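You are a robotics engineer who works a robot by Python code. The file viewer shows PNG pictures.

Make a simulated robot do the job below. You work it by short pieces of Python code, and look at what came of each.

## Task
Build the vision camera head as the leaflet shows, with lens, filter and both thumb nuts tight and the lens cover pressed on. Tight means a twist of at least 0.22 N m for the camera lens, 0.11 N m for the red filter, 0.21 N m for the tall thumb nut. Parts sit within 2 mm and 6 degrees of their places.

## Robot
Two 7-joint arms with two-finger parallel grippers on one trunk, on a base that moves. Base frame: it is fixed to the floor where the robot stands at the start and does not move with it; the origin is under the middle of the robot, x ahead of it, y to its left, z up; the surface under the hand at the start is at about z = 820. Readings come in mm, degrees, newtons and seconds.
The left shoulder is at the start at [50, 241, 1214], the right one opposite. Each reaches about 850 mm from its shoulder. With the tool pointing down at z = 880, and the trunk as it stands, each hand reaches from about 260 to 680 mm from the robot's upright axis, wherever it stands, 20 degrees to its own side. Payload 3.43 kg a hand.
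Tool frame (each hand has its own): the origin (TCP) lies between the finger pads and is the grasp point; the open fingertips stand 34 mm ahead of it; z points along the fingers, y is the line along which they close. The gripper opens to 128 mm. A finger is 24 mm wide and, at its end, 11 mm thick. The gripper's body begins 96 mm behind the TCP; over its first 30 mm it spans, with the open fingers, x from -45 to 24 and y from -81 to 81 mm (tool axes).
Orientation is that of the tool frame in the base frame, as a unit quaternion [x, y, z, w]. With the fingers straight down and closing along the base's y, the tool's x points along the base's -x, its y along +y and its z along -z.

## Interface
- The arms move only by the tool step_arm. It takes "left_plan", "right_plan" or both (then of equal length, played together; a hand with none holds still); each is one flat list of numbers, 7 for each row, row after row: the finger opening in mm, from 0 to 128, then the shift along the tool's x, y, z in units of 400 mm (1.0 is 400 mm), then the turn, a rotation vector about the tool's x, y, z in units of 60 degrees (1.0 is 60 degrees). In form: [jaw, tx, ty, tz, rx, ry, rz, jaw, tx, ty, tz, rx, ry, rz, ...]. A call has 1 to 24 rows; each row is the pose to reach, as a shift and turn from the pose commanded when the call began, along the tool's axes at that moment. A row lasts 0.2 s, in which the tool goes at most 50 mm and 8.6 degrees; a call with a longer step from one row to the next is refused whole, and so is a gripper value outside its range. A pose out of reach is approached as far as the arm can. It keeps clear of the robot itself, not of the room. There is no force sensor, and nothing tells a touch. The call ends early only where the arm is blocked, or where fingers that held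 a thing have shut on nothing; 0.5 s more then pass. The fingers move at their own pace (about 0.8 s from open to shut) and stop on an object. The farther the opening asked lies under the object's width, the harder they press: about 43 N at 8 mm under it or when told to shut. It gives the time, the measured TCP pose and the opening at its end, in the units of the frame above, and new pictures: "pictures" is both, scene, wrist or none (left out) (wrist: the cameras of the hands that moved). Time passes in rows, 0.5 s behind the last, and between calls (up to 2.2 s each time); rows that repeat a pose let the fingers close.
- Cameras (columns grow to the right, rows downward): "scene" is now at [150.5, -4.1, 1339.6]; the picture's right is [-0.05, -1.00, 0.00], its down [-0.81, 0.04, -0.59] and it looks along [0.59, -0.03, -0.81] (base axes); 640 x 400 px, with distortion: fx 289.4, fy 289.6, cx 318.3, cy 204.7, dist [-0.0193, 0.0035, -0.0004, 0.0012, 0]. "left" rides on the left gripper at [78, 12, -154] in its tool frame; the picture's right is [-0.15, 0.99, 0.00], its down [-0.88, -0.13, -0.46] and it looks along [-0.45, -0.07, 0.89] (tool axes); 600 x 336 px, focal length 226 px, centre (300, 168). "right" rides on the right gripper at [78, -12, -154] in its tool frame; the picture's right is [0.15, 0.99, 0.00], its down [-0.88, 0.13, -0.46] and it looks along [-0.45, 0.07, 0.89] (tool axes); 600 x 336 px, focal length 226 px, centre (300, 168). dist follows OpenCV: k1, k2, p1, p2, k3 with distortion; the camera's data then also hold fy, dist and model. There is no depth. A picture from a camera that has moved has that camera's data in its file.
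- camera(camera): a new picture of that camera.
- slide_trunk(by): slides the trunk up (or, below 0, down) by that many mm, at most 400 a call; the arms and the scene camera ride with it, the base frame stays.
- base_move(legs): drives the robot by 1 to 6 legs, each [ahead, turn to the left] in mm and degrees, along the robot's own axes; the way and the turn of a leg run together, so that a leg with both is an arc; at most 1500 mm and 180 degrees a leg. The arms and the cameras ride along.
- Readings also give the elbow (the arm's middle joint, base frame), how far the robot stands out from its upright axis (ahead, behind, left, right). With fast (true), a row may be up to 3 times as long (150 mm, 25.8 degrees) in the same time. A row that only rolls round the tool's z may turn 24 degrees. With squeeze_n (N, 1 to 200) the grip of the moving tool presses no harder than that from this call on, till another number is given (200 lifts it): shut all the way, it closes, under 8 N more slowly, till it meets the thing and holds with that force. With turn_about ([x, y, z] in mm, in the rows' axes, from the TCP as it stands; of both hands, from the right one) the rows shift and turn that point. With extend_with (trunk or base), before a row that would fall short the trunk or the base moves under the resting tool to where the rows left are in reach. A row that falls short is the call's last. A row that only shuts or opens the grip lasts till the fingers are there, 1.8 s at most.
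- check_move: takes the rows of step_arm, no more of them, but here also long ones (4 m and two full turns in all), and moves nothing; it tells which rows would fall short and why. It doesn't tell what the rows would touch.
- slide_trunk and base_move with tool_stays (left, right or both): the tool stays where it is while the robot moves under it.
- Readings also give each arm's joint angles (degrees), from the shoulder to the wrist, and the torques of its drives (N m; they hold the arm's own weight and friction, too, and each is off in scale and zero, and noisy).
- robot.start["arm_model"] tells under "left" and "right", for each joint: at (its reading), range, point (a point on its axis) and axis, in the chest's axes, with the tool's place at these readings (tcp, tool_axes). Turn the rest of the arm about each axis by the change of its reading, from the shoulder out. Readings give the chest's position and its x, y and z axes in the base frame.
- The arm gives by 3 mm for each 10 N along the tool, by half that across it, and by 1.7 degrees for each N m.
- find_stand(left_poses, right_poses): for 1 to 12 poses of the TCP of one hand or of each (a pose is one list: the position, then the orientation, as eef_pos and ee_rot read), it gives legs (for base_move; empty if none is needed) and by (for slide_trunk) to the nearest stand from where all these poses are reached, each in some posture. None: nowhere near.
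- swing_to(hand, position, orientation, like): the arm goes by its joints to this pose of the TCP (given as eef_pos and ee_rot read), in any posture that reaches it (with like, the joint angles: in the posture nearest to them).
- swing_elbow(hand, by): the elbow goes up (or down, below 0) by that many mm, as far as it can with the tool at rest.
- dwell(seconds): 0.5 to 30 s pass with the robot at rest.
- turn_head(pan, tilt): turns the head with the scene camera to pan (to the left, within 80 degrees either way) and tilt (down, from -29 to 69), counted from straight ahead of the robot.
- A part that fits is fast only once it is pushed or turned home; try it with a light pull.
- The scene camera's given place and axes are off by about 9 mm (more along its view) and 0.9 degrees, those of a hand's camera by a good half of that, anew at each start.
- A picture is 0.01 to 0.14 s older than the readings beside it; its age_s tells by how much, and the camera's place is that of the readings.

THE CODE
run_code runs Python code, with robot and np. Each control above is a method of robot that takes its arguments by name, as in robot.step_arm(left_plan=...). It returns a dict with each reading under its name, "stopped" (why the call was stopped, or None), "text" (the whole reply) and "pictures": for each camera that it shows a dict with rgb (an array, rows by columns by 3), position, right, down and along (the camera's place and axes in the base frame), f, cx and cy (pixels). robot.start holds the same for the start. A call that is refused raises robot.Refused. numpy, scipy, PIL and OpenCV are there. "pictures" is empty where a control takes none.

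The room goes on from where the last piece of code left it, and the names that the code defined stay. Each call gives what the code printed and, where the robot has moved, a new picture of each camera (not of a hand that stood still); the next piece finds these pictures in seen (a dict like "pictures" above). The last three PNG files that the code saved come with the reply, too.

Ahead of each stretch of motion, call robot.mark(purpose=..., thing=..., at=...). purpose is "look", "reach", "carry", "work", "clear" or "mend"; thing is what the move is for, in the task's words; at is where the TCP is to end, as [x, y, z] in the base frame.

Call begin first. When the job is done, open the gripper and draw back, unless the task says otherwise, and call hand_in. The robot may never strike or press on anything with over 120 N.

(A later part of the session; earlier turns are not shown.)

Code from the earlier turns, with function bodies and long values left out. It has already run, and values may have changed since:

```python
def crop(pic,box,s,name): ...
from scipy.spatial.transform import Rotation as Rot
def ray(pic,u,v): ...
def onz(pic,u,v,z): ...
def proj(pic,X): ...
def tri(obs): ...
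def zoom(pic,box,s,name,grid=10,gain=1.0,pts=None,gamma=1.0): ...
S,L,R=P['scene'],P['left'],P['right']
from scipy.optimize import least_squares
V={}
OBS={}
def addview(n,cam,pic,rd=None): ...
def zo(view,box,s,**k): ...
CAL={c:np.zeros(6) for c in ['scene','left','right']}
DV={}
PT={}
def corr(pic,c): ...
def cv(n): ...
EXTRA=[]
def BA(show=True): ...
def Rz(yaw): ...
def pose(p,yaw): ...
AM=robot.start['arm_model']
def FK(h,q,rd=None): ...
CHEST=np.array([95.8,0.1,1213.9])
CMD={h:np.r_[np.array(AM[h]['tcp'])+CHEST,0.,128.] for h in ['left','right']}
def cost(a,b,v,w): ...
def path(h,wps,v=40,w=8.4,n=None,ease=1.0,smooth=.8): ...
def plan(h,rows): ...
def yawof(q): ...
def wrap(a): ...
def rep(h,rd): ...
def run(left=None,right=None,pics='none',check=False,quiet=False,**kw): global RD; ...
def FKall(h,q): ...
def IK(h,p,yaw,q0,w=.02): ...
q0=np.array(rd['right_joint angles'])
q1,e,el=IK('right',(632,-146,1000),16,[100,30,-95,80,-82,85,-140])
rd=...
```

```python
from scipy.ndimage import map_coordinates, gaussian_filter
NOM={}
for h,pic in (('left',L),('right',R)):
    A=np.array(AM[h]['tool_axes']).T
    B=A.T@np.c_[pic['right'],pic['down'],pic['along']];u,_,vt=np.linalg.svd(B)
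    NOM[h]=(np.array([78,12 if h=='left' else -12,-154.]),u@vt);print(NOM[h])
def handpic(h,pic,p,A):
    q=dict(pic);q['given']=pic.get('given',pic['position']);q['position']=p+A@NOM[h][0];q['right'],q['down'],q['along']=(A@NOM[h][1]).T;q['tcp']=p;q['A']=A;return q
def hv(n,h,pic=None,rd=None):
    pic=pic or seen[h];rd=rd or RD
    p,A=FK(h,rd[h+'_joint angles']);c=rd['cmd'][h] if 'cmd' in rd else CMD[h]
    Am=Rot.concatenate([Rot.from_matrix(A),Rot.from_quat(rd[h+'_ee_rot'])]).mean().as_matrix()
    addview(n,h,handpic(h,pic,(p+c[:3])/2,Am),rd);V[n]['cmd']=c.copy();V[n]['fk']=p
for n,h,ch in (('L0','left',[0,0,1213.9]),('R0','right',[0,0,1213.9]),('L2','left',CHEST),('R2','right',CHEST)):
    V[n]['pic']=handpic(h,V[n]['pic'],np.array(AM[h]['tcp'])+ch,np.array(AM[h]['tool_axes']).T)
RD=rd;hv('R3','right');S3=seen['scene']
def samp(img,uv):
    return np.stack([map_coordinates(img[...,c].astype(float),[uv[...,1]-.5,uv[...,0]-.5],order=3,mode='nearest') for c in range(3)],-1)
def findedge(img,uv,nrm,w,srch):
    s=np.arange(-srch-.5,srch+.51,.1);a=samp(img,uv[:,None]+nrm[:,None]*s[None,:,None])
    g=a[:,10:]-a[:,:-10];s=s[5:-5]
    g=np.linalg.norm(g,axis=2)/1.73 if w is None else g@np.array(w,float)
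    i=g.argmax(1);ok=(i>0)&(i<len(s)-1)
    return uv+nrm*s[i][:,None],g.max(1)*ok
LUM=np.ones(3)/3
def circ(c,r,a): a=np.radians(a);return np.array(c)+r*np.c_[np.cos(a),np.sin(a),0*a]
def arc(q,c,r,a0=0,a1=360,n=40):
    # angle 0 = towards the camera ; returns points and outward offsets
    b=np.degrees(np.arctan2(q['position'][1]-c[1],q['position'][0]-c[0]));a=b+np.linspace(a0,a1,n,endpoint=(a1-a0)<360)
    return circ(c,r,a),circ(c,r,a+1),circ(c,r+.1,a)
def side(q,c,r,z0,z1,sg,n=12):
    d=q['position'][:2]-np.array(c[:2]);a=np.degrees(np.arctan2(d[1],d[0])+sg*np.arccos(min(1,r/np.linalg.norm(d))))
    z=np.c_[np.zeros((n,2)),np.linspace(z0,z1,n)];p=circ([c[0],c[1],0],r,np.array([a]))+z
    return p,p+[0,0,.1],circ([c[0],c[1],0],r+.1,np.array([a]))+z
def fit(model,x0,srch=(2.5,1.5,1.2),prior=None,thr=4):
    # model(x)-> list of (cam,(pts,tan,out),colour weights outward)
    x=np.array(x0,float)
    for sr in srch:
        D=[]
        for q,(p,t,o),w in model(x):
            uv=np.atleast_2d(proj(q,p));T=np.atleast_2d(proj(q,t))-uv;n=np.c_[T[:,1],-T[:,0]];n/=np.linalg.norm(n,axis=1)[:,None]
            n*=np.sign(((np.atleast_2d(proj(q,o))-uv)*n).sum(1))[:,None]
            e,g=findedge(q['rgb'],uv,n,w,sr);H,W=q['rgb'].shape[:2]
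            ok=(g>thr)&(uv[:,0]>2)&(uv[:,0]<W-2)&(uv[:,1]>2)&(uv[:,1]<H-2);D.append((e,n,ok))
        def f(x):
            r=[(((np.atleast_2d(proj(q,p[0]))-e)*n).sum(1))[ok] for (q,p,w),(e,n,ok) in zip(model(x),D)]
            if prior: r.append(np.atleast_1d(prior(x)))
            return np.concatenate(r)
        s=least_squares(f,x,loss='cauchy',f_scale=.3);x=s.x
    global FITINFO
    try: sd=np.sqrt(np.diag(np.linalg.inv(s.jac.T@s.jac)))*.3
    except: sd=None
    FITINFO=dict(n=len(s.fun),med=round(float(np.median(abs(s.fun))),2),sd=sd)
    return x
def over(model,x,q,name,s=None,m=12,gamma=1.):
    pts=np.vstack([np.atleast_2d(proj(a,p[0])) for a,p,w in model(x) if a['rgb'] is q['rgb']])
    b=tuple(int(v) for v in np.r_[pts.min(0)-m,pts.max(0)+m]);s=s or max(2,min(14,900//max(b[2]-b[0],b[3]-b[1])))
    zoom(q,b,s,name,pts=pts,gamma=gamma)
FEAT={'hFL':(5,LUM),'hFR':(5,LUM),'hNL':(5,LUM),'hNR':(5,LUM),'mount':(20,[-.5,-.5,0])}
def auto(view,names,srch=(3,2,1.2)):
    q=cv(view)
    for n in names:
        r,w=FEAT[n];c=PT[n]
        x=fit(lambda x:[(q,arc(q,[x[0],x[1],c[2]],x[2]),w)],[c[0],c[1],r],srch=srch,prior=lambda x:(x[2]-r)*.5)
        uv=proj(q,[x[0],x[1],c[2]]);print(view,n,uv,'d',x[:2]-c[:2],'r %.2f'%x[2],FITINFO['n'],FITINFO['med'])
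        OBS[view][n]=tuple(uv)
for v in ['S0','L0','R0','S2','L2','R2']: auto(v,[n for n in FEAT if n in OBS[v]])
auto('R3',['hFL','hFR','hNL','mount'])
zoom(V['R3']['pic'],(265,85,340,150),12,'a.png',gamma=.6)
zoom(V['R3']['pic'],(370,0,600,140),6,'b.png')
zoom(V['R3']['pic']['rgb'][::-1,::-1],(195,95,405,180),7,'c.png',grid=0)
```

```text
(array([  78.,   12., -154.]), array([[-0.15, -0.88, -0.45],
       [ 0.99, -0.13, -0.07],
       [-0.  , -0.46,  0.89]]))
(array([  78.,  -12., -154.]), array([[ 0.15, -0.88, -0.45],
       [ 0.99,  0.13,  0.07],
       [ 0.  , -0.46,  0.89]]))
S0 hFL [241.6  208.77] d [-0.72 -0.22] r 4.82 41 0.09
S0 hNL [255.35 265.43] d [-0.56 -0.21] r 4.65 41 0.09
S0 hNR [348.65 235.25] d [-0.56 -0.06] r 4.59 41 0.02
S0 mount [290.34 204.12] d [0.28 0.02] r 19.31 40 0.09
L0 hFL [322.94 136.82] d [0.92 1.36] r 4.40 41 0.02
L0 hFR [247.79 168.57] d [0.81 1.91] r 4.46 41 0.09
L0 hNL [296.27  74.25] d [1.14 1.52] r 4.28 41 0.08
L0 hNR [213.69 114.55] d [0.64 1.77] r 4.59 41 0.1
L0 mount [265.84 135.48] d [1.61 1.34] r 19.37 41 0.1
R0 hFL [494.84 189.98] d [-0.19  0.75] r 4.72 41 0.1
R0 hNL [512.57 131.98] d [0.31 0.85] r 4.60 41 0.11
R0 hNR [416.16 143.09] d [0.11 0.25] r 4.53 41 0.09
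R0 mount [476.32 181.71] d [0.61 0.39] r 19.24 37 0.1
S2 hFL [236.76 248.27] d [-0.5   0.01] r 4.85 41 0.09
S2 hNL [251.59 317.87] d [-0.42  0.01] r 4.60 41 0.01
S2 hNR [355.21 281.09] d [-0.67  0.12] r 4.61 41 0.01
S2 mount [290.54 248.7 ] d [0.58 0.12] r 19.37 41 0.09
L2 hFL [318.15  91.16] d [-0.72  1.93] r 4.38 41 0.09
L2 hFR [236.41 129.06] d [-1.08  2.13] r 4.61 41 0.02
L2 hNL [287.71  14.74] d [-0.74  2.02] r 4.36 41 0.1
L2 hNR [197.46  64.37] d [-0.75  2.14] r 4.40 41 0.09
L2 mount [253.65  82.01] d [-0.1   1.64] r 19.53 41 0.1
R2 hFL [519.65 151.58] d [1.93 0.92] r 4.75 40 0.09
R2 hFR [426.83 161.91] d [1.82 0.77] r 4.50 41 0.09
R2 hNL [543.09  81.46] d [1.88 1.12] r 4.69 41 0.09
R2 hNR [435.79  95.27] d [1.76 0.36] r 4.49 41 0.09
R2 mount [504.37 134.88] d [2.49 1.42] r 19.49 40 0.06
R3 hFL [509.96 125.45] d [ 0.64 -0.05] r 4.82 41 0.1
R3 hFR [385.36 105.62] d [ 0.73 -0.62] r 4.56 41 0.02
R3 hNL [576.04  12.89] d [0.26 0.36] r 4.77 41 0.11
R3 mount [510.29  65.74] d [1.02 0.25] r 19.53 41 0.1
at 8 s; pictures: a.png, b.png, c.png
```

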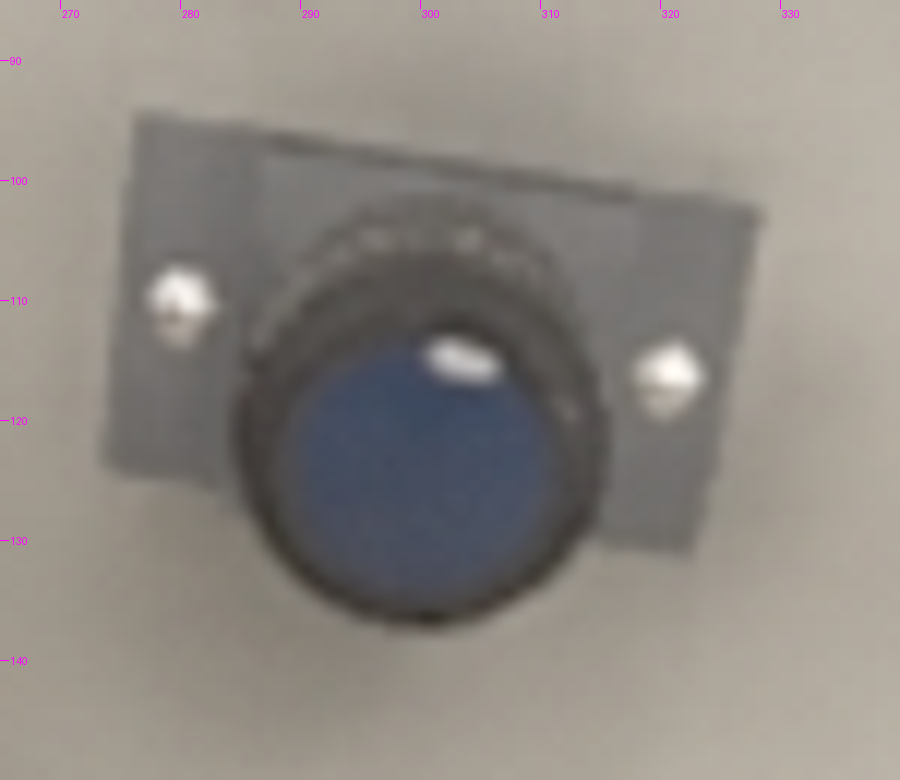

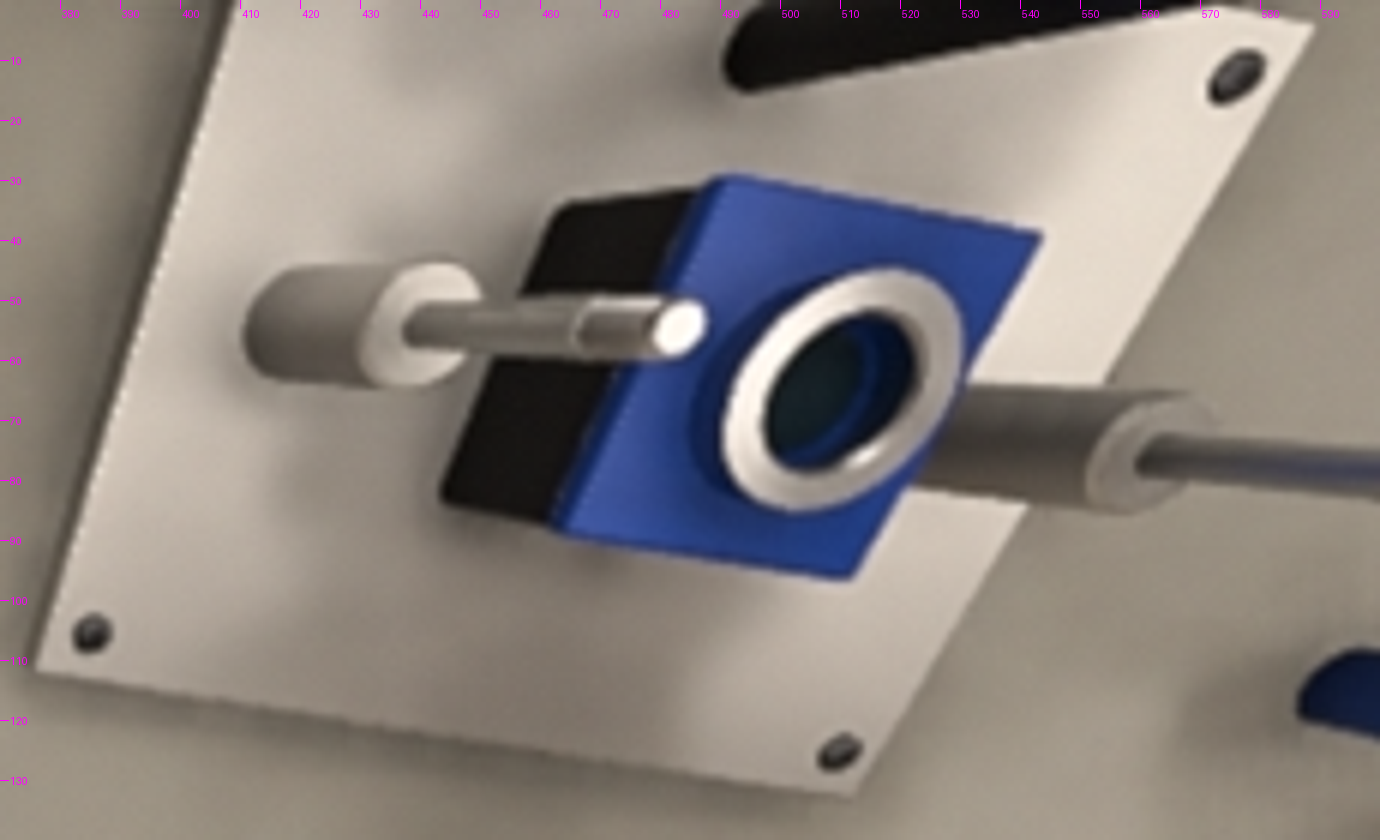

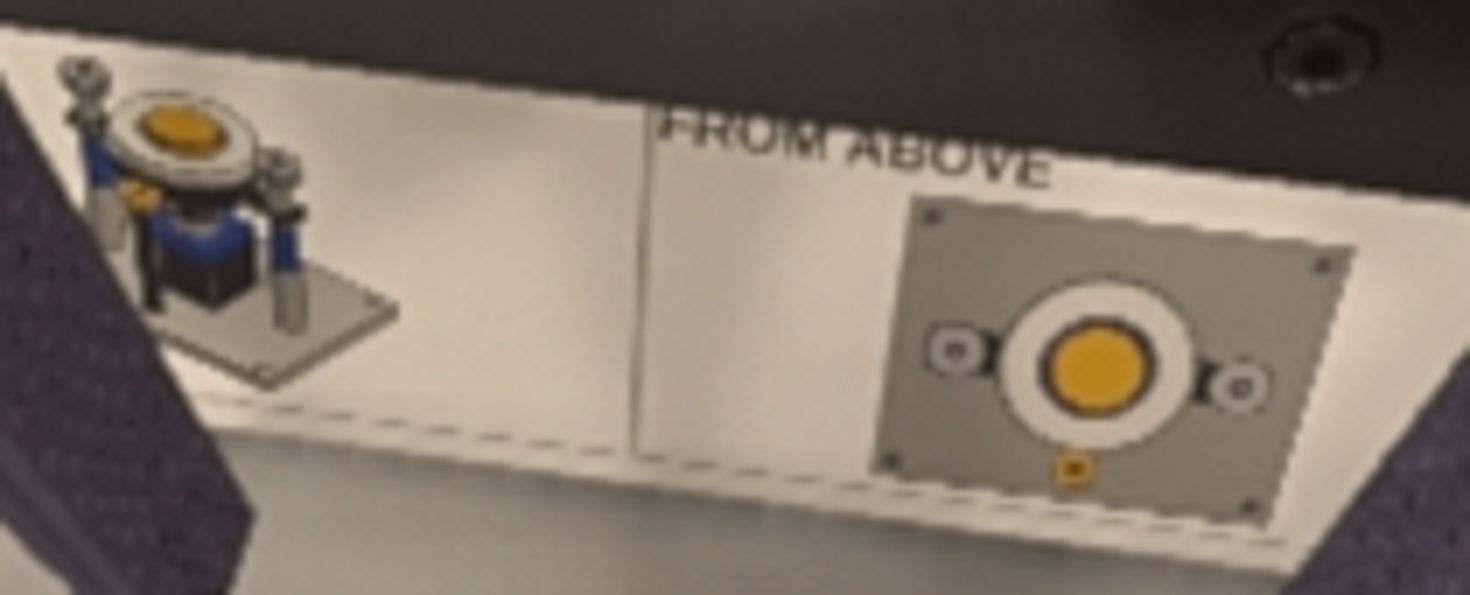

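```python
zo('R3',(265,85),12,scR=(182,307),scL=(668,381),lensT=(418,466))
zo('R3',(370,0),6,stR=(679,327),bNL=(1045,234),bFL=(853,581))
zo('S0',(225,135),8,lensT=(1139,108));zo('R0',(210,130),8,lensT=(1231,772))
BA()
q=cv('R3');s=cv('S2')
def m(x): return [(q,arc(q,[x[0],x[1],x[3]],x[2],95,265),LUM),(s,arc(s,[x[0],x[1],x[3]],x[2],95,265),LUM)]
x=fit(m,[633,-145,19,868]);print(x,FITINFO)
over(m,x,s,'b.png',gamma=.6)
def fingerpts(q,w):
    pts=[]
    for sg in (-1,1):
        for xx in (-12,12): pts+=[[xx,sg*w/2,z] for z in np.linspace(-60,34,30)]
        pts+=[[xx,sg*w/2,34] for xx in np.linspace(-12,12,13)]
    return proj(q,q['tcp']+np.array(pts)@q['A'].T)
def cv0(n): return corr(V[n]['pic'],CAL[V[n]['cam']])
zoom(q,(130,100,480,250),4,'a.png',pts=fingerpts(cv0('R3'),128),gamma=.7)
zoom(S3,(325,60,460,175),8,'c.png',pts=fingerpts(dict(s,tcp=q['tcp'],A=q['A']),128),gamma=.7)
```

```text
cost 29.511602553121463 284 132
scene [ 4.69  5.58 10.13  0.6  -0.31  1.2 ] [2.04 2.33 2.65 0.21 0.19 0.19]
left [-0.    0.13 -0.79 -0.16 -0.05  0.07] [1.9  1.95 2.58 0.19 0.19 0.17]
right [ 1.45  2.35 -1.11  0.11 -0.13 -0.2 ] [2.22 2.1  2.75 0.17 0.18 0.18]
bFL [500.92  66.9  881.08] [2.18 1.99 2.95] S0:0.3 L0:0.2 R0:0.2 S2:0.1 L2:0.1 R2:0.2 R3:0.1
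bFR [517.9    9.66 879.87] [2.27 2.04 3.  ] S0:0.0 L0:0.1 R0:0.1 S2:0.3 L2:0.1
bNL [443.62  50.78 880.61] [2.12 1.96 2.94] S0:0.6 L0:0.7 R0:0.2 S2:0.2 L2:0.3 R2:0.1 R3:0.1
bNR [460.48  -7.19 879.32] [2.18 2.01 2.94] S0:0.2 L0:0.3 R0:0.1 S2:0.1 L2:0.0 R2:0.6
earF [ 652.44 -364.52  830.49] [3.66 2.85 4.11] S0:0.1 R0:0.1
earN [ 531.59 -439.44  827.  ] [3.33 3.01 4.22] S0:0.0 R0:0.0
filt [703.68 270.4  833.31] [2.84 2.58 3.52] S0:0.1 L0:0.2 R2:0.3
hFL [521.12 139.28 832.46] [2.26 2.09 3.14] S0:0.2 L0:0.1 R0:0.2 S2:0.1 L2:0.0 R2:0.1 R3:0.0
hFR [572.54 -41.57 832.18] [2.41 2.19 3.13] L0:0.2 L2:0.1 R2:0.2 R3:0.2
hNL [388.43 101.58 832.41] [2.12 2.   3.12] S0:0.3 L0:0.2 R0:0.2 S2:0.1 L2:0.0 R2:0.2 R3:0.1
hNR [439.88 -79.17 831.85] [2.28 2.14 3.02] S0:0.1 L0:0.1 R0:0.2 S2:0.2 L2:0.1 R2:0.2
leafL [654.09 119.01 826.27] [2.61 2.24 3.29] S0:0.1 L0:0.2 S2:0.2 L2:0.2 R2:0.1
lensT [ 635.02 -144.97  875.42] [2.6  2.31 3.19] S0:0.6 R0:0.1 S2:0.1 R3:0.3
mount [480.71  29.99 891.79] [2.16 1.98 2.9 ] S0:0.2 L0:0.1 R0:0.1 S2:0.1 L2:0.1 R2:0.2 R3:0.1
nut1 [596.89 319.38 854.69] [2.45 2.53 3.45] S0:0.1 R0:0.1 L2:0.3 R2:0.0
nut2 [464.15 317.6  854.58] [2.2  2.35 3.48] S0:0.0 L0:0.1 R0:0.0 L2:0.1
pin [422.58  13.5  930.36] [2.06 1.92 2.85] S0:0.3 L0:0.3 R0:0.6 S2:0.3 L2:0.2 R2:0.4
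scL [ 625.66 -115.7   823.13] [2.61 2.33 3.26] S0:0.2 L0:0.4 R0:0.1 S2:0.1 R3:0.2
scR [ 642.32 -173.77  823.24] [2.73 2.43 3.39] S0:0.2 R0:0.4 S2:0.2 R3:0.1
spL [455.64 249.23 860.15] [2.16 2.15 3.32] S0:0.1 L0:0.2 R0:0.1 L2:0.1
spR [ 539.95 -282.88  858.98] [2.89 2.49 3.5 ] S0:0.2 R0:0.2
stL [460.53  99.13 944.57] [2.06 1.89 2.89] S0:0.5 L0:0.2 R0:0.3 L2:0.2 R2:0.4
stR [499.83 -39.27 944.94] [2.16 1.99 2.79] S0:0.3 R0:0.3 L2:0.3 R3:0.4
tab [ 563.04 -350.77  827.97] [3.19 2.72 3.88] S0:0.1 R0:0.1
[ 634.24 -144.92   19.55  872.69] {'n': 80, 'med': 0.1, 'sd': array([0.2 , 0.1 , 0.17, 0.46])}
at 8 s; pictures: b.png, a.png, c.png
```

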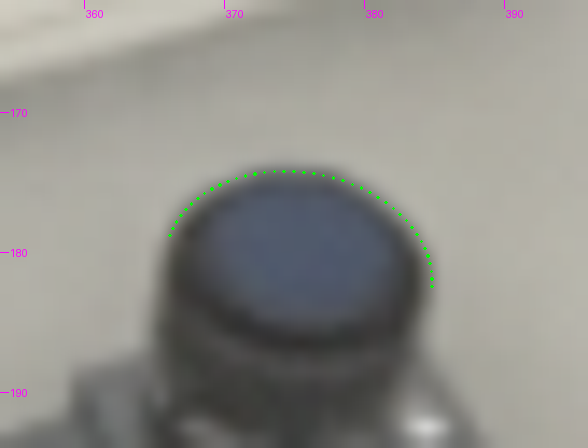

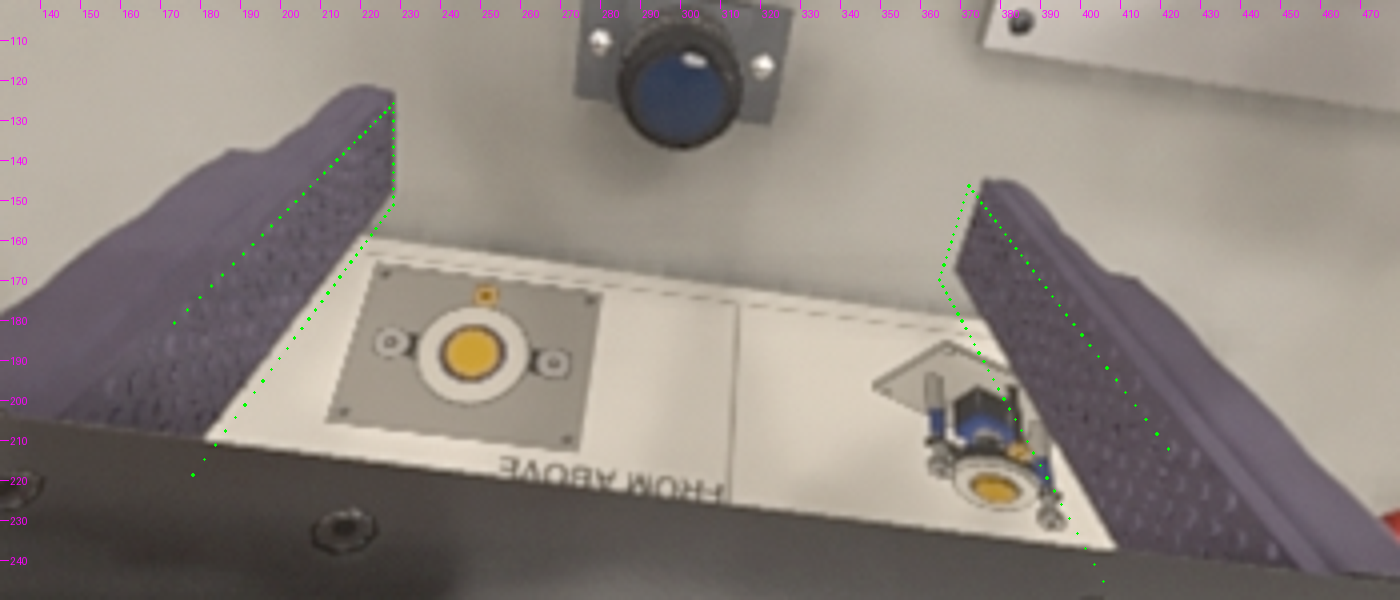

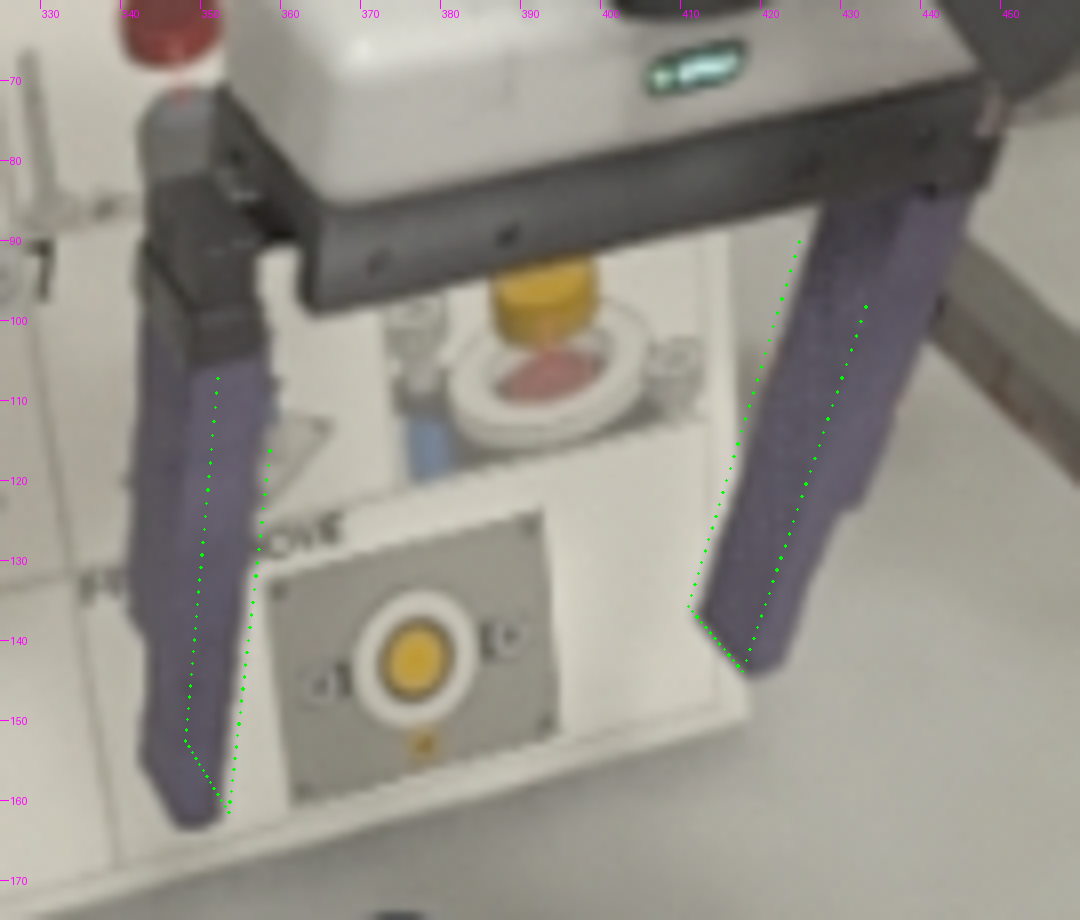

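```python
from scipy.sparse import lil_matrix
TIP=[('R3','R3',128,1,-1,(228.8,122.8)),('R3','R3',128,-1,-1,(228.9,147.5)),('R3','R3',128,1,1,(375.6,144.25)),('R3','R3',128,-1,1,(368.4,167.25)),
     ('L0','L0',128.2,1,1,(373.8,124.3)),('L0','L0',128.2,-1,1,(373.8,149.5)),('L0','L0',128.2,1,-1,(226.3,145.2)),('L0','L0',128.2,-1,-1,(233.2,167.5)),
     ('S2','R3',128,-1,-1,(412.4,136.5)),('S2','R3',128,1,-1,(418.5,144.9)),('S2','R3',128,1,1,(352.4,162.8))]
G=np.array([11.5,0,34.])
SIG={n:.15 for n in FEAT}
def BA(show=True,only=None):
    global G
    vs=[v for v in V if OBS[v]];cams=list(CAL)
    names=sorted({p for v in vs for p in OBS[v] if sum(p in OBS[w] for w in vs)>1})
    x0=np.concatenate([CAL[c] for c in cams]+[G]+[DV.get(v,np.zeros(6)) for v in vs]+[PT[p] if p in PT else tri([(cv(v),*OBS[v][p]) for v in vs if p in OBS[v]])[0] for p in names])
    def unp(x):
        return {c:x[6*i:6*i+6] for i,c in enumerate(cams)},x[18:21],{v:x[21+6*i:27+6*i] for i,v in enumerate(vs)},dict(zip(names,x[21+6*len(vs):].reshape(-1,3)))
    cache={}
    def cc(v,c):
        k=(v,c.tobytes())
        if k not in cache: cache[k]=corr(V[v]['pic'],c)
        return cache[k]
    def res(x):
        cal,g,dv,pt=unp(x);r=[(g-[11.5,0,34])/[1,1,.7]]
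        for c in cams: r.append(cal[c]/(np.array([5,5,7,.55,.55,.55])*(1 if c=='scene' else .55)))
        for v in vs:
            r.append(dv[v]/(np.array([.7,.7,.7,.08,.08,.08]) if V[v]['cam']=='scene' else np.array([.35,.35,.35,.05,.05,.05])*V[v].get('loose',1)))
            q=cc(v,cal[V[v]['cam']]+dv[v]);ps=[p for p in OBS[v] if p in pt]
            if ps: r.append(((np.atleast_2d(proj(q,np.array([pt[p] for p in ps])))-np.array([OBS[v][p] for p in ps]))/np.array([SIG.get(p,.4) for p in ps])[:,None]).ravel())
        for v,hvw,w,sx,sy,uv in TIP:
            q=cc(v,cal[V[v]['cam']]+(dv[v] if v!=hvw else 0));hp=V[hvw]['pic']
            r.append((proj(q,hp['tcp']+hp['A']@[sx*g[0],sy*(w/2+g[1]),g[2]])-uv)/(.35 if v==hvw else .6))
        H=np.array([pt[n] for n in ('hFL','hFR','hNL','hNR')])
        r+=[(H[:,2]-H[:,2].mean())/.1,(H.mean(0)-pt['mount'])[:2]/.2,((pt['stL']+pt['stR'])/2-pt['mount'])[:2]/.1,[(pt['stL'][2]-pt['stR'][2])/.1]]
        for e in EXTRA: r.append(np.atleast_1d(e(cal,dv,pt)))
        return np.concatenate(r)
    s=least_squares(res,x0,loss='soft_l1',f_scale=2,max_nfev=15)
    cal,G,dv,pt=unp(s.x);CAL.update(cal);DV.update(dv);PT.update(pt)
    sd=np.sqrt(np.diag(np.linalg.inv(s.jac.T@s.jac)));a,_,b,c=unp(sd)
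    print('cost',s.cost,len(s.fun),len(x0),'G',G)
    for k in cal: print(k,cal[k],a[k])
    if show:
        for p in (only or names): print(p,pt[p],c[p],' '.join('%s:%.1f'%(v,np.linalg.norm(proj(cv(v),pt[p])-OBS[v][p])) for v in vs if p in OBS[v]))
        for v in vs[-8:]: print(v,dv[v])
for n in ('L0','R0'): V[n]['loose']=1.5
BA()
q=cv('R3');s=cv('S2');x=fit(m,[633,-145,19,868]);print(x,FITINFO)
zoom(s,(345,165,400,215),16,'a.png',gamma=.5,pts=np.vstack([proj(s,arc(s,[x[0],x[1],z],x[2],-90,90,9)[0]) for z in (x[3],x[3]-10,x[3]-20,x[3]-30,x[3]-40)]))
```

```text
cost 51.59421651550315 318 135 G [11.71  2.02 35.93]
scene [ 5.32  4.65  9.93  0.56 -0.35  1.1 ] [1.25 1.59 1.69 0.15 0.13 0.1 ]
left [-0.59  2.44 -0.8   0.01 -0.03 -0.06] [0.49 0.74 1.61 0.11 0.11 0.08]
right [-0.25  4.62 -1.06  0.23 -0.11 -0.34] [0.37 0.7  1.61 0.09 0.08 0.07]
bFL [501.44  66.54 880.99] [0.74 0.55 1.68] S0:0.2 L0:0.2 R0:0.2 S2:0.1 L2:0.2 R2:0.2 R3:0.1
bFR [518.48   9.25 879.91] [0.84 0.52 1.81] S0:0.0 L0:0.2 R0:0.2 S2:0.3 L2:0.1
bNL [444.07  50.29 880.61] [0.75 0.53 1.68] S0:0.7 L0:0.7 R0:0.2 S2:0.2 L2:0.3 R2:0.2 R3:0.1
bNR [461.05  -7.76 879.38] [0.76 0.49 1.72] S0:0.2 L0:0.2 R0:0.1 S2:0.1 L2:0.1 R2:0.6
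earF [ 652.99 -364.81  830.98] [2.47 1.25 3.17] S0:0.3 R0:0.2
earN [ 532.41 -439.96  827.61] [1.88 1.53 3.2 ] S0:0.1 R0:0.2
filt [703.59 270.38 833.17] [1.56 1.44 2.18] S0:0.1 L0:0.3 R2:0.2
hFL [521.43 139.04 832.21] [0.77 0.59 1.68] S0:0.1 L0:0.0 R0:0.2 S2:0.1 L2:0.0 R2:0.0 R3:0.0
hFR [573.33 -42.01 832.17] [0.71 0.42 1.67] L0:0.1 L2:0.2 R2:0.1 R3:0.2
hNL [388.55 101.05 832.27] [0.79 0.54 1.68] S0:0.1 L0:0.1 R0:0.2 S2:0.1 L2:0.0 R2:0.0 R3:0.1
hNR [440.47 -79.92 832.17] [0.71 0.39 1.67] S0:0.1 L0:0.1 R0:0.1 S2:0.2 L2:0.0 R2:0.2
leafL [654.35 118.91 826.19] [1.16 0.81 2.01] S0:0.1 L0:0.2 S2:0.2 L2:0.3 R2:0.1
lensT [ 636.18 -145.33  875.44] [0.93 0.53 1.96] S0:0.6 R0:0.2 S2:0.1 R3:0.2
mount [481.22  29.53 891.77] [0.69 0.41 1.62] S0:0.1 L0:0.1 R0:0.1 S2:0.1 L2:0.1 R2:0.1 R3:0.1
nut1 [596.84 319.42 854.49] [1.13 1.43 2.03] S0:0.3 R0:0.2 L2:0.3 R2:0.1
nut2 [464.05 317.58 854.46] [0.96 1.26 2.04] S0:0.2 L0:0.1 R0:0.2 L2:0.1
pin [423.16  12.88 930.53] [0.72 0.48 1.67] S0:0.3 L0:0.4 R0:0.6 S2:0.3 L2:0.4 R2:0.5
scL [ 626.57 -116.08  823.06] [0.95 0.56 1.98] S0:0.2 L0:0.5 R0:0.1 S2:0.1 R3:0.4
scR [ 643.38 -174.19  823.35] [1.05 0.58 2.16] S0:0.2 R0:0.6 S2:0.1 R3:0.2
spL [455.68 249.09 860.05] [0.91 1.   1.96] S0:0.2 L0:0.2 R0:0.2 L2:0.1
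spR [ 540.65 -283.41  859.38] [1.52 0.82 2.49] S0:0.1 R0:0.3
stL [461.34  98.71 944.89] [0.74 0.52 1.62] S0:0.3 L0:0.3 R0:0.6 L2:0.1 R2:0.6
stR [500.94 -39.64 944.9 ] [0.68 0.43 1.62] S0:0.4 R0:0.4 L2:0.4 R3:0.5
tab [ 563.72 -351.25  828.46] [1.84 1.09 2.91] S0:0.0 R0:0.2
S0 [ 0.07 -0.09 -0.12 -0.01 -0.    0.02]
L0 [ 0.26 -0.21 -0.27  0.01  0.02  0.01]
R0 [ 0.33 -0.11 -0.21  0.02  0.04  0.  ]
S2 [ 0.23 -0.14  0.13  0.02 -0.    0.  ]
L2 [ 0.22 -0.24 -0.02  0.02  0.01  0.01]
R2 [ 0.1  -0.19 -0.01  0.05  0.01  0.  ]
R3 [ 0.8  -0.46  0.1   0.    0.03 -0.01]
[ 635.68 -145.3    19.67  872.23] {'n': 80, 'med': 0.1, 'sd': array([0.19, 0.1 , 0.17, 0.46])}
at 8 s; pictures: a.png
```

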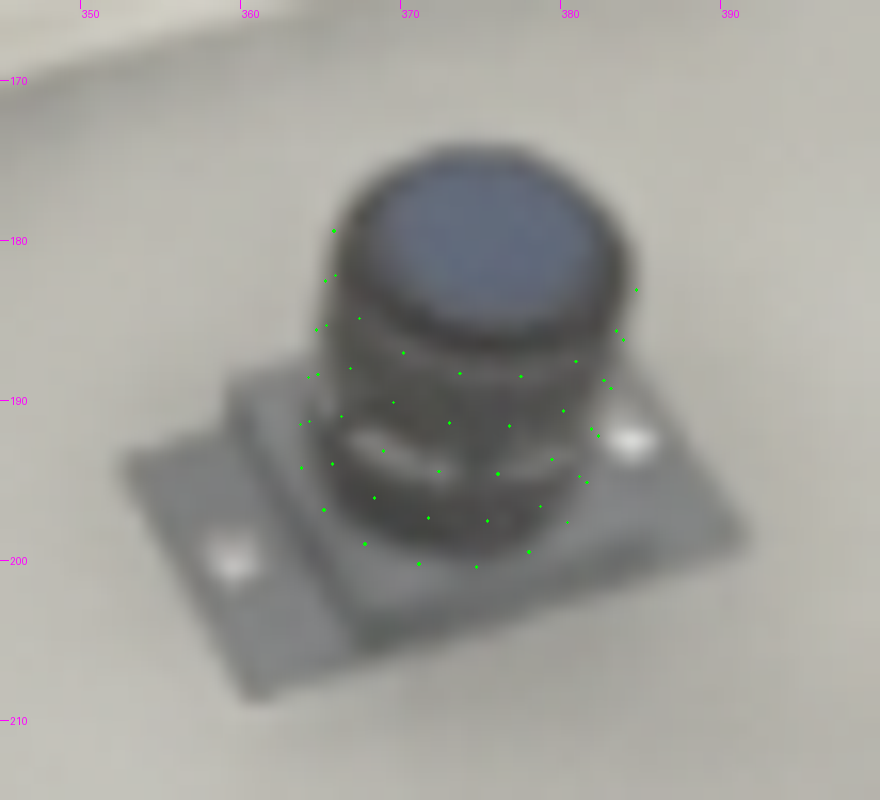

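```python
rl=path('left',[(640,245,1080,118,90),(703.5,270.5,950,183,64)])
rr=path('right',[(635.8,-145.8,930,16,62),(635.8,-145.8,888,16,58,12)],v=20)
run(rl,rr,check=True)
robot.mark(purpose="reach",thing="camera lens",at=[635.8,-145.8,888])
rd=run(rl,rr)
```

```text
24 every row is in reach
l cmd [703.5 270.5 950.  183.   64. ] rd [ 1.2 -0.6  0.7] fk [0.81 0.52 0.17] dyaw 0.21 0.07 tilt [0.23 0.01] [0.2  0.01] w 64.1 
    q [94.3, 29.3, -105.8, 55.2, -79.1, 80.8, 27.6] tq [14.23, -0.99, 4.49, -0.65, -0.11, -0.12, 0.13] 
r cmd [ 635.8 -145.8  888.    16.    58. ] rd [ 0.4  0.1 -0.5] fk [-0.01  0.51 -0.8 ] dyaw -0.02 0.07 tilt [ 0.13 -0.1 ] [ 0.17 -0.12] w 57.7 
    q [85.8, 25.6, -100.3, 75.5, -90.9, 77.3, -145.7] tq [17.04, -0.13, 6.36, 0.11, 0.06, 0.06, 0.01]
at 14 s; pictures: scene, right, left
```

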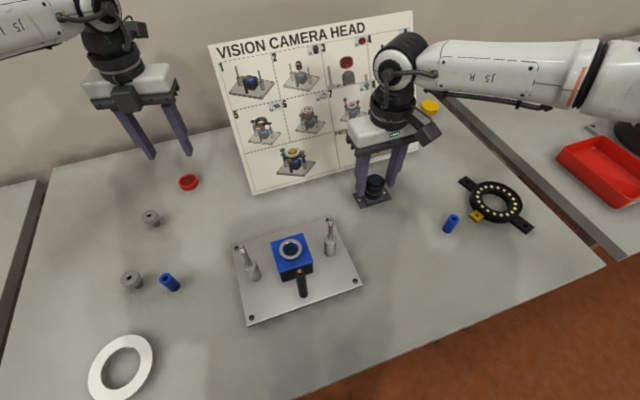

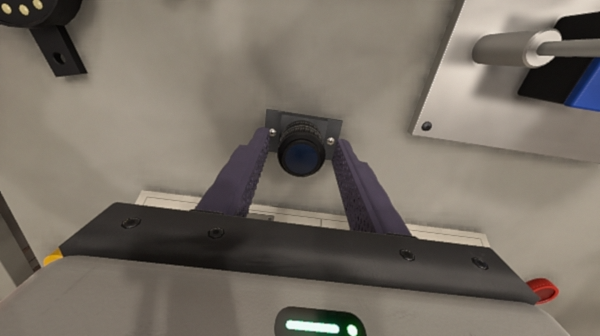

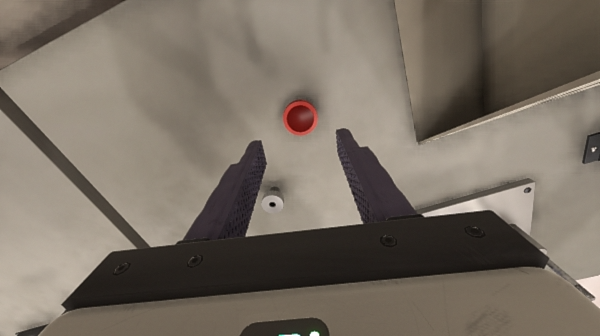

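```python
hv('R4','right');hv('L4','left');S4=seen['scene']
zoom(S4,(205,25,385,200),7,'a.png',grid=0)
zoom(seen['right'],(245,100,365,190),10,'b.png',gamma=.55)
zoom(seen['left'],(240,90,370,220),9,'c.png',gamma=.8)
auto('R4',['hFR']);auto('L4',['hFR'])
print(proj(cv('L4'),PT['filt']),proj(cv('L4'),PT['nut1']))
```

```text
R4 hFR [426.76 126.34] d [ 0.75 -0.05] r 4.74 41 0.1
L4 hFR [527.46 190.3 ] d [ 2.99 -1.76] r 4.85 41 0.11
[300.55 123.13] [271.93 206.88]
at 14 s; pictures: a.png, b.png, c.png
```

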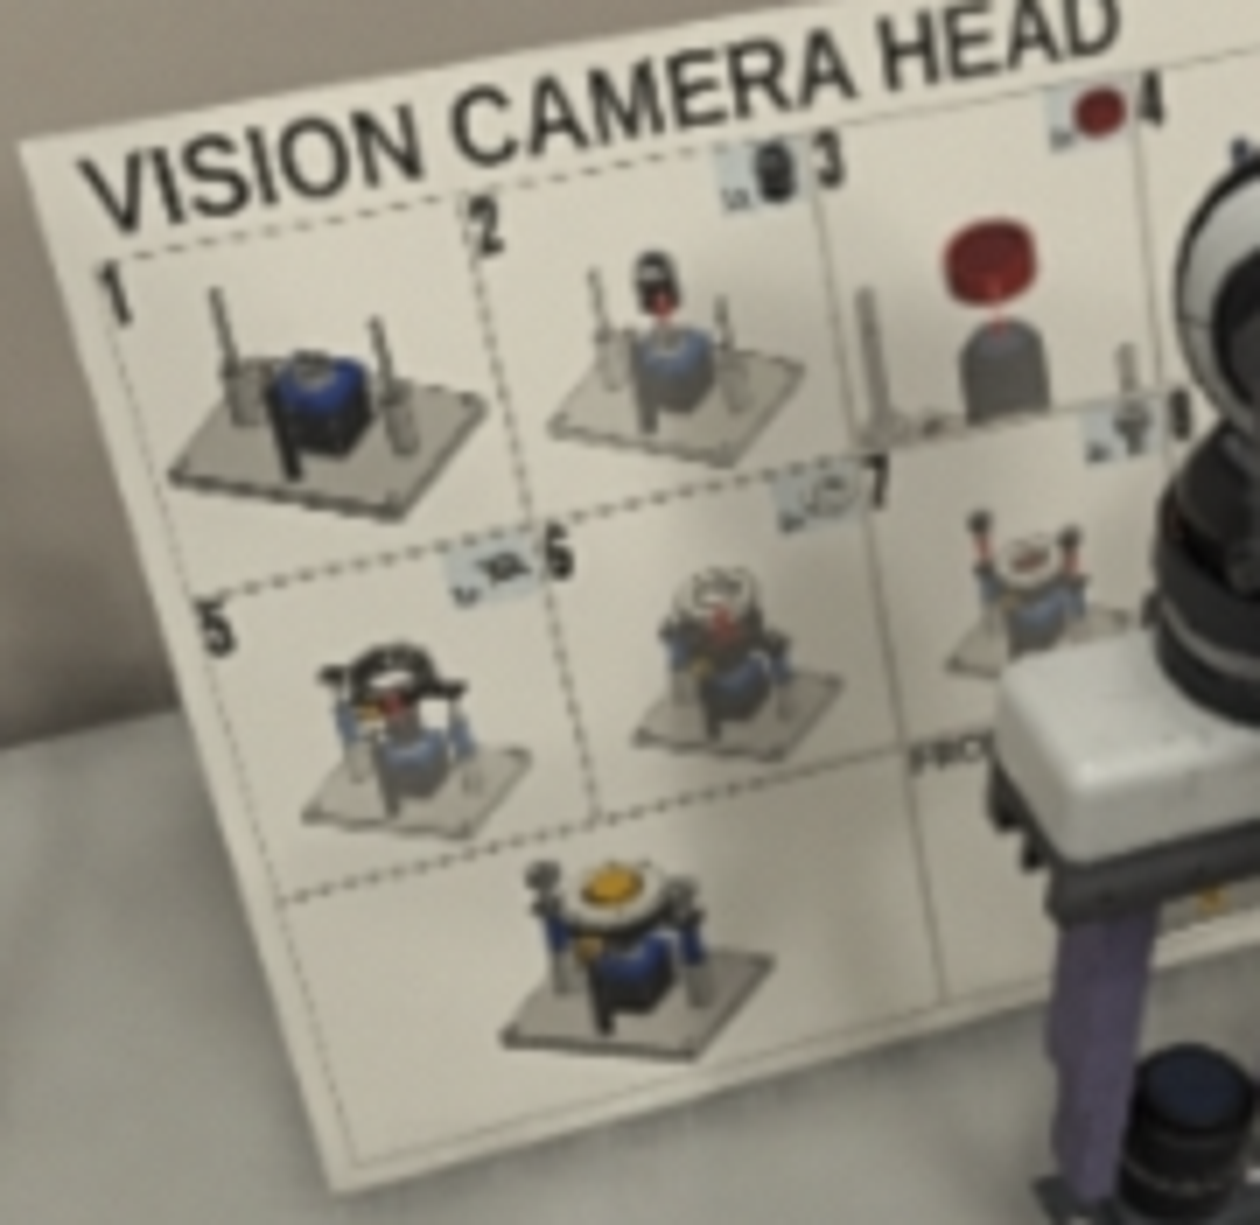

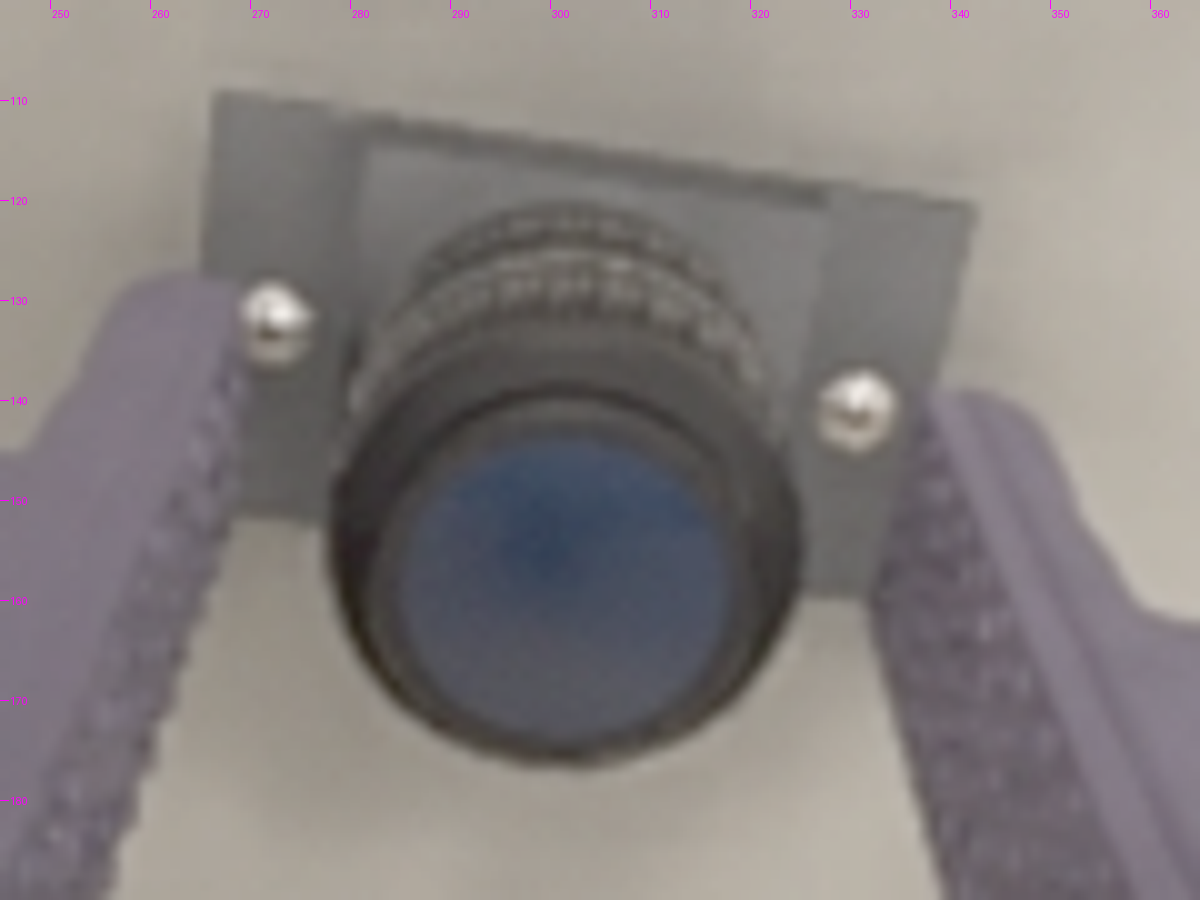

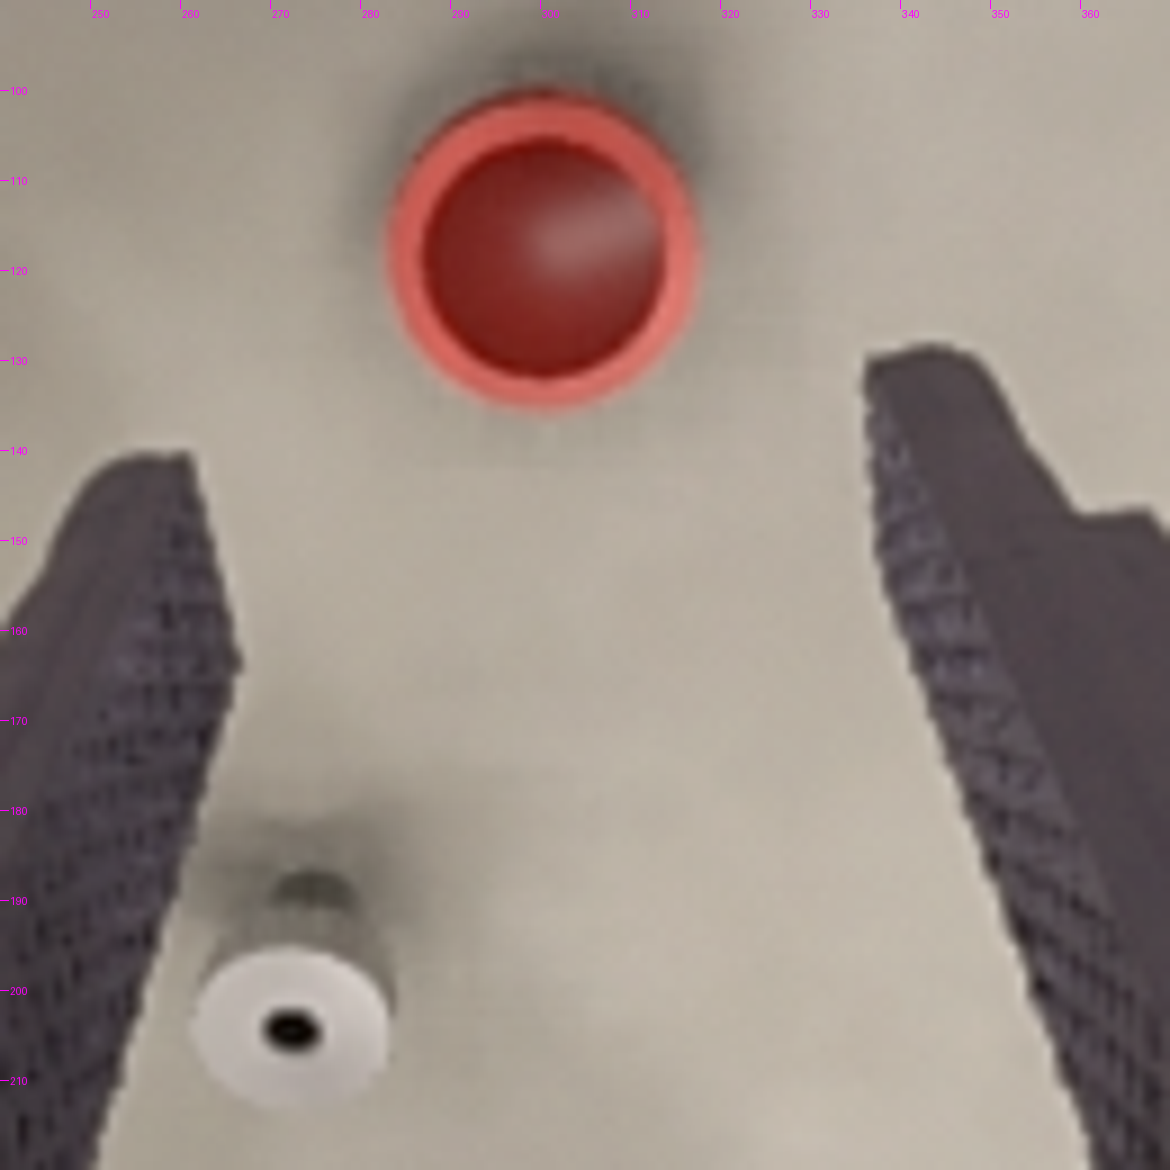

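```python
zo('R4',(245,100),10,scR=(275,324),scL=(857,410),lensT=(565,587))
zo('L4',(240,90),9,filt=(544,257),nut1=(292,1031))
TIP+=[('L4','L4',64.1,1,-1,(240+190/9,90+451/9)),('L4','L4',64.1,-1,-1,(240+243/9,90+664/9)),('L4','L4',64.1,1,1,(240+864/9,90+356/9)),
      ('R4','R4',57.7,1,1,(245+92.3,100+38.6)),('R4','R4',57.7,-1,1,(245+86.8,100+60.5))]
BA(False)
FEAT['lensT']=(13.5,[1.5,0,-1.5]);FEAT['filt']=(16,[1,0,0]);SIG['lensT']=.25;SIG['filt']=.25
for v in ('R3','R4','S0','S2','R0'): auto(v,['lensT'],srch=(1.5,1.2))
for v in ('L4','S0','S2','L0','R2'): auto(v,['filt'],srch=(1.5,1.2))
BA(only=['hFR','mount','lensT','filt','nut1','scL','scR','stL','stR'])
def intool(view,X):
    q=cv(view);q0=cv0(view);A=np.c_[q['right'],q['down'],q['along']];A0=np.c_[q0['right'],q0['down'],q0['along']]
    return q['A'].T@(A0@A.T@(np.array(X)-q['position'])+q0['position']-q['tcp'])
q4=cv('R4');q=cv('R3');s=cv('S2')
def m(x): return [(a,arc(a,[x[0],x[1],x[3]],x[2],a0,a0+45,14),LUM) for a in (q,q4,s) for a0 in (92,223)]
x=fit(m,[635,-145,19,870]);print(x,FITINFO)
print(intool('R4',PT['lensT']),intool('R4',x[[0,1,3]]),intool('R4',(PT['scL']+PT['scR'])/2))
```

```text
cost 82.11118383865707 354 147 G [11.69  1.75 35.64]
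scene [ 5.39  4.55  9.97  0.56 -0.35  1.1 ] [1.22 1.53 1.39 0.15 0.12 0.09]
left [-0.19  2.43 -0.52 -0.05 -0.15 -0.02] [0.36 0.67 1.29 0.1  0.08 0.07]
right [-0.22  4.77 -0.97  0.23 -0.11 -0.32] [0.32 0.63 1.31 0.08 0.07 0.07]
R3 lensT [300.11 124.36] d [0.32 0.12] r 13.12 37 0.17
R4 lensT [301.36 159.62] d [1.   0.42] r 13.44 39 0.16
S0 lensT [368.02 148.27] d [ 1.83 -0.94] r 13.06 41 0.12
S2 lensT [375.43 179.35] d [ 1.78 -0.41] r 13.38 41 0.13
R0 lensT [364.81 227.43] d [1.55 2.14] r 13.22 41 0.13
L4 filt [300.41 119.13] d [1.83 0.25] r 16.57 41 0.05
S0 filt [195.51 152.03] d [1.94 0.99] r 15.96 41 0.11
S2 filt [187.61 180.21] d [1.6  0.48] r 15.82 41 0.09
L0 filt [383.26 198.94] d [1.25 0.64] r 15.99 41 0.12
R2 filt [526.13 227.01] d [1.1  0.69] r 15.96 41 0.09
cost 45.87242708938392 356 147 G [11.52  0.96 34.03]
scene [ 6.32  3.14 12.51  0.6  -0.39  1.05] [1.12 1.33 1.11 0.13 0.11 0.09]
left [-0.48  2.49  0.92 -0.15 -0.06 -0.09] [0.31 0.48 0.95 0.09 0.07 0.07]
right [-0.31  5.    0.47  0.12 -0.14 -0.34] [0.3  0.44 0.96 0.08 0.07 0.06]
hFR [575.52 -42.54 831.89] [0.33 0.26 0.97] L0:0.1 L2:0.1 R2:0.1 R3:0.1 R4:0.1 L4:0.0
mount [483.52  28.81 891.42] [0.32 0.28 0.95] S0:0.1 L0:0.1 R0:0.1 S2:0.1 L2:0.1 R2:0.1 R3:0.1
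lensT [ 637.88 -145.34  878.15] [0.5  0.3  1.19] S0:0.1 R0:0.2 S2:0.1 R3:0.2 R4:0.1
filt [707.32 270.34 833.09] [0.43 0.44 1.08] S0:0.1 L0:0.1 S2:0.1 R2:0.1 L4:0.0
nut1 [599.18 318.42 854.  ] [0.55 0.6  1.11] S0:0.2 R0:0.1 L2:0.3 R2:0.1 L4:0.2
scL [ 629.17 -116.35  822.89] [0.57 0.41 1.37] S0:0.2 L0:0.6 R0:0.1 S2:0.1 R3:0.0 R4:0.3
scR [ 645.89 -174.25  822.99] [0.73 0.41 1.69] S0:0.2 R0:0.5 S2:0.2 R3:0.0 R4:0.2
stL [463.64  97.87 944.48] [0.4  0.39 0.98] S0:0.3 L0:0.5 R0:0.6 L2:0.3 R2:0.7
stR [503.19 -40.24 944.5 ] [0.38 0.35 0.98] S0:0.3 R0:0.4 L2:0.4 R3:0.5
L0 [ 0.05  0.1   0.03 -0.01  0.01  0.  ]
R0 [ 0.09  0.3  -0.33 -0.02  0.01 -0.02]
S2 [ 0.2   0.03  0.04  0.02 -0.01  0.02]
L2 [0.04 0.01 0.02 0.   0.   0.  ]
R2 [ 0.04 -0.01  0.07  0.02 -0.    0.01]
R3 [ 0.15 -0.14  0.04 -0.    0.02 -0.03]
R4 [-0.19 -0.16  0.06  0.01 -0.02  0.01]
L4 [-0.04  0.02 -0.04 -0.   -0.   -0.  ]
[ 637.58 -145.44   19.79  871.63] {'n': 84, 'med': 0.09, 'sd': array([0.17, 0.08, 0.11, 0.43])}
[-2.15 -0.08  9.32] [-1.82 -0.08 15.84] [-1.72  0.21 64.53]
at 14 s; pictures: none, as the robot has not moved
```

```python
robot.mark(purpose="reach",thing="camera lens",at=[637.6,-145.3,888])
rd=run(right=[[637.6,-145.3,888,16,52]],squeeze_n=14) if False else run(right=[[637.6,-145.3,888,16,52],[637.6,-145.3,888,16,48],[637.6,-145.3,888,16,0]],squeeze_n=14,pics='wrist')
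hv('R5','right',rd['pictures']['right'])
assert 33<rd['right_width']<42
robot.mark(purpose="carry",thing="camera lens",at=[483.5,28.8,950])
rr=path('right',[(637.6,-145.3,915,16,0,12),(600,-103,1025,32,0),(500,10,1030,65,0),(483.5,28.8,1005,70,0,20)],v=35)
run(right=rr,check=True)
rd=run(right=rr)
```

```text
r cmd [ 637.6 -145.3  888.    16.     0. ] rd [ 0.8 -0.4 -0.4] fk [-0.09  0.12 -1.09] dyaw -0.02 -0.04 tilt [ 0.13 -0.1 ] [ 0.09 -0.13] w 39.6 
    q [85.7, 25.3, -100.2, 74.8, -90.8, 77.4, -146.0] tq [17.28, -0.01, 6.39, 0.23, 0.1, 0.05, 0.0] 
14 every row is in reach
r cmd [ 483.5   28.8 1005.    70.     0. ] rd [ 0.  -0.6 -0.6] fk [-0.57  0.11 -1.64] dyaw -0.20 -0.14 tilt [0.12 0.23] [0.09 0.31] w 39.6 
    q [96.5, 9.3, -92.3, 97.7, -83.9, 87.6, -161.7] tq [14.87, 0.34, 7.08, -0.18, 0.04, 0.0, 0.04]
at 19 s; pictures: scene, right
```

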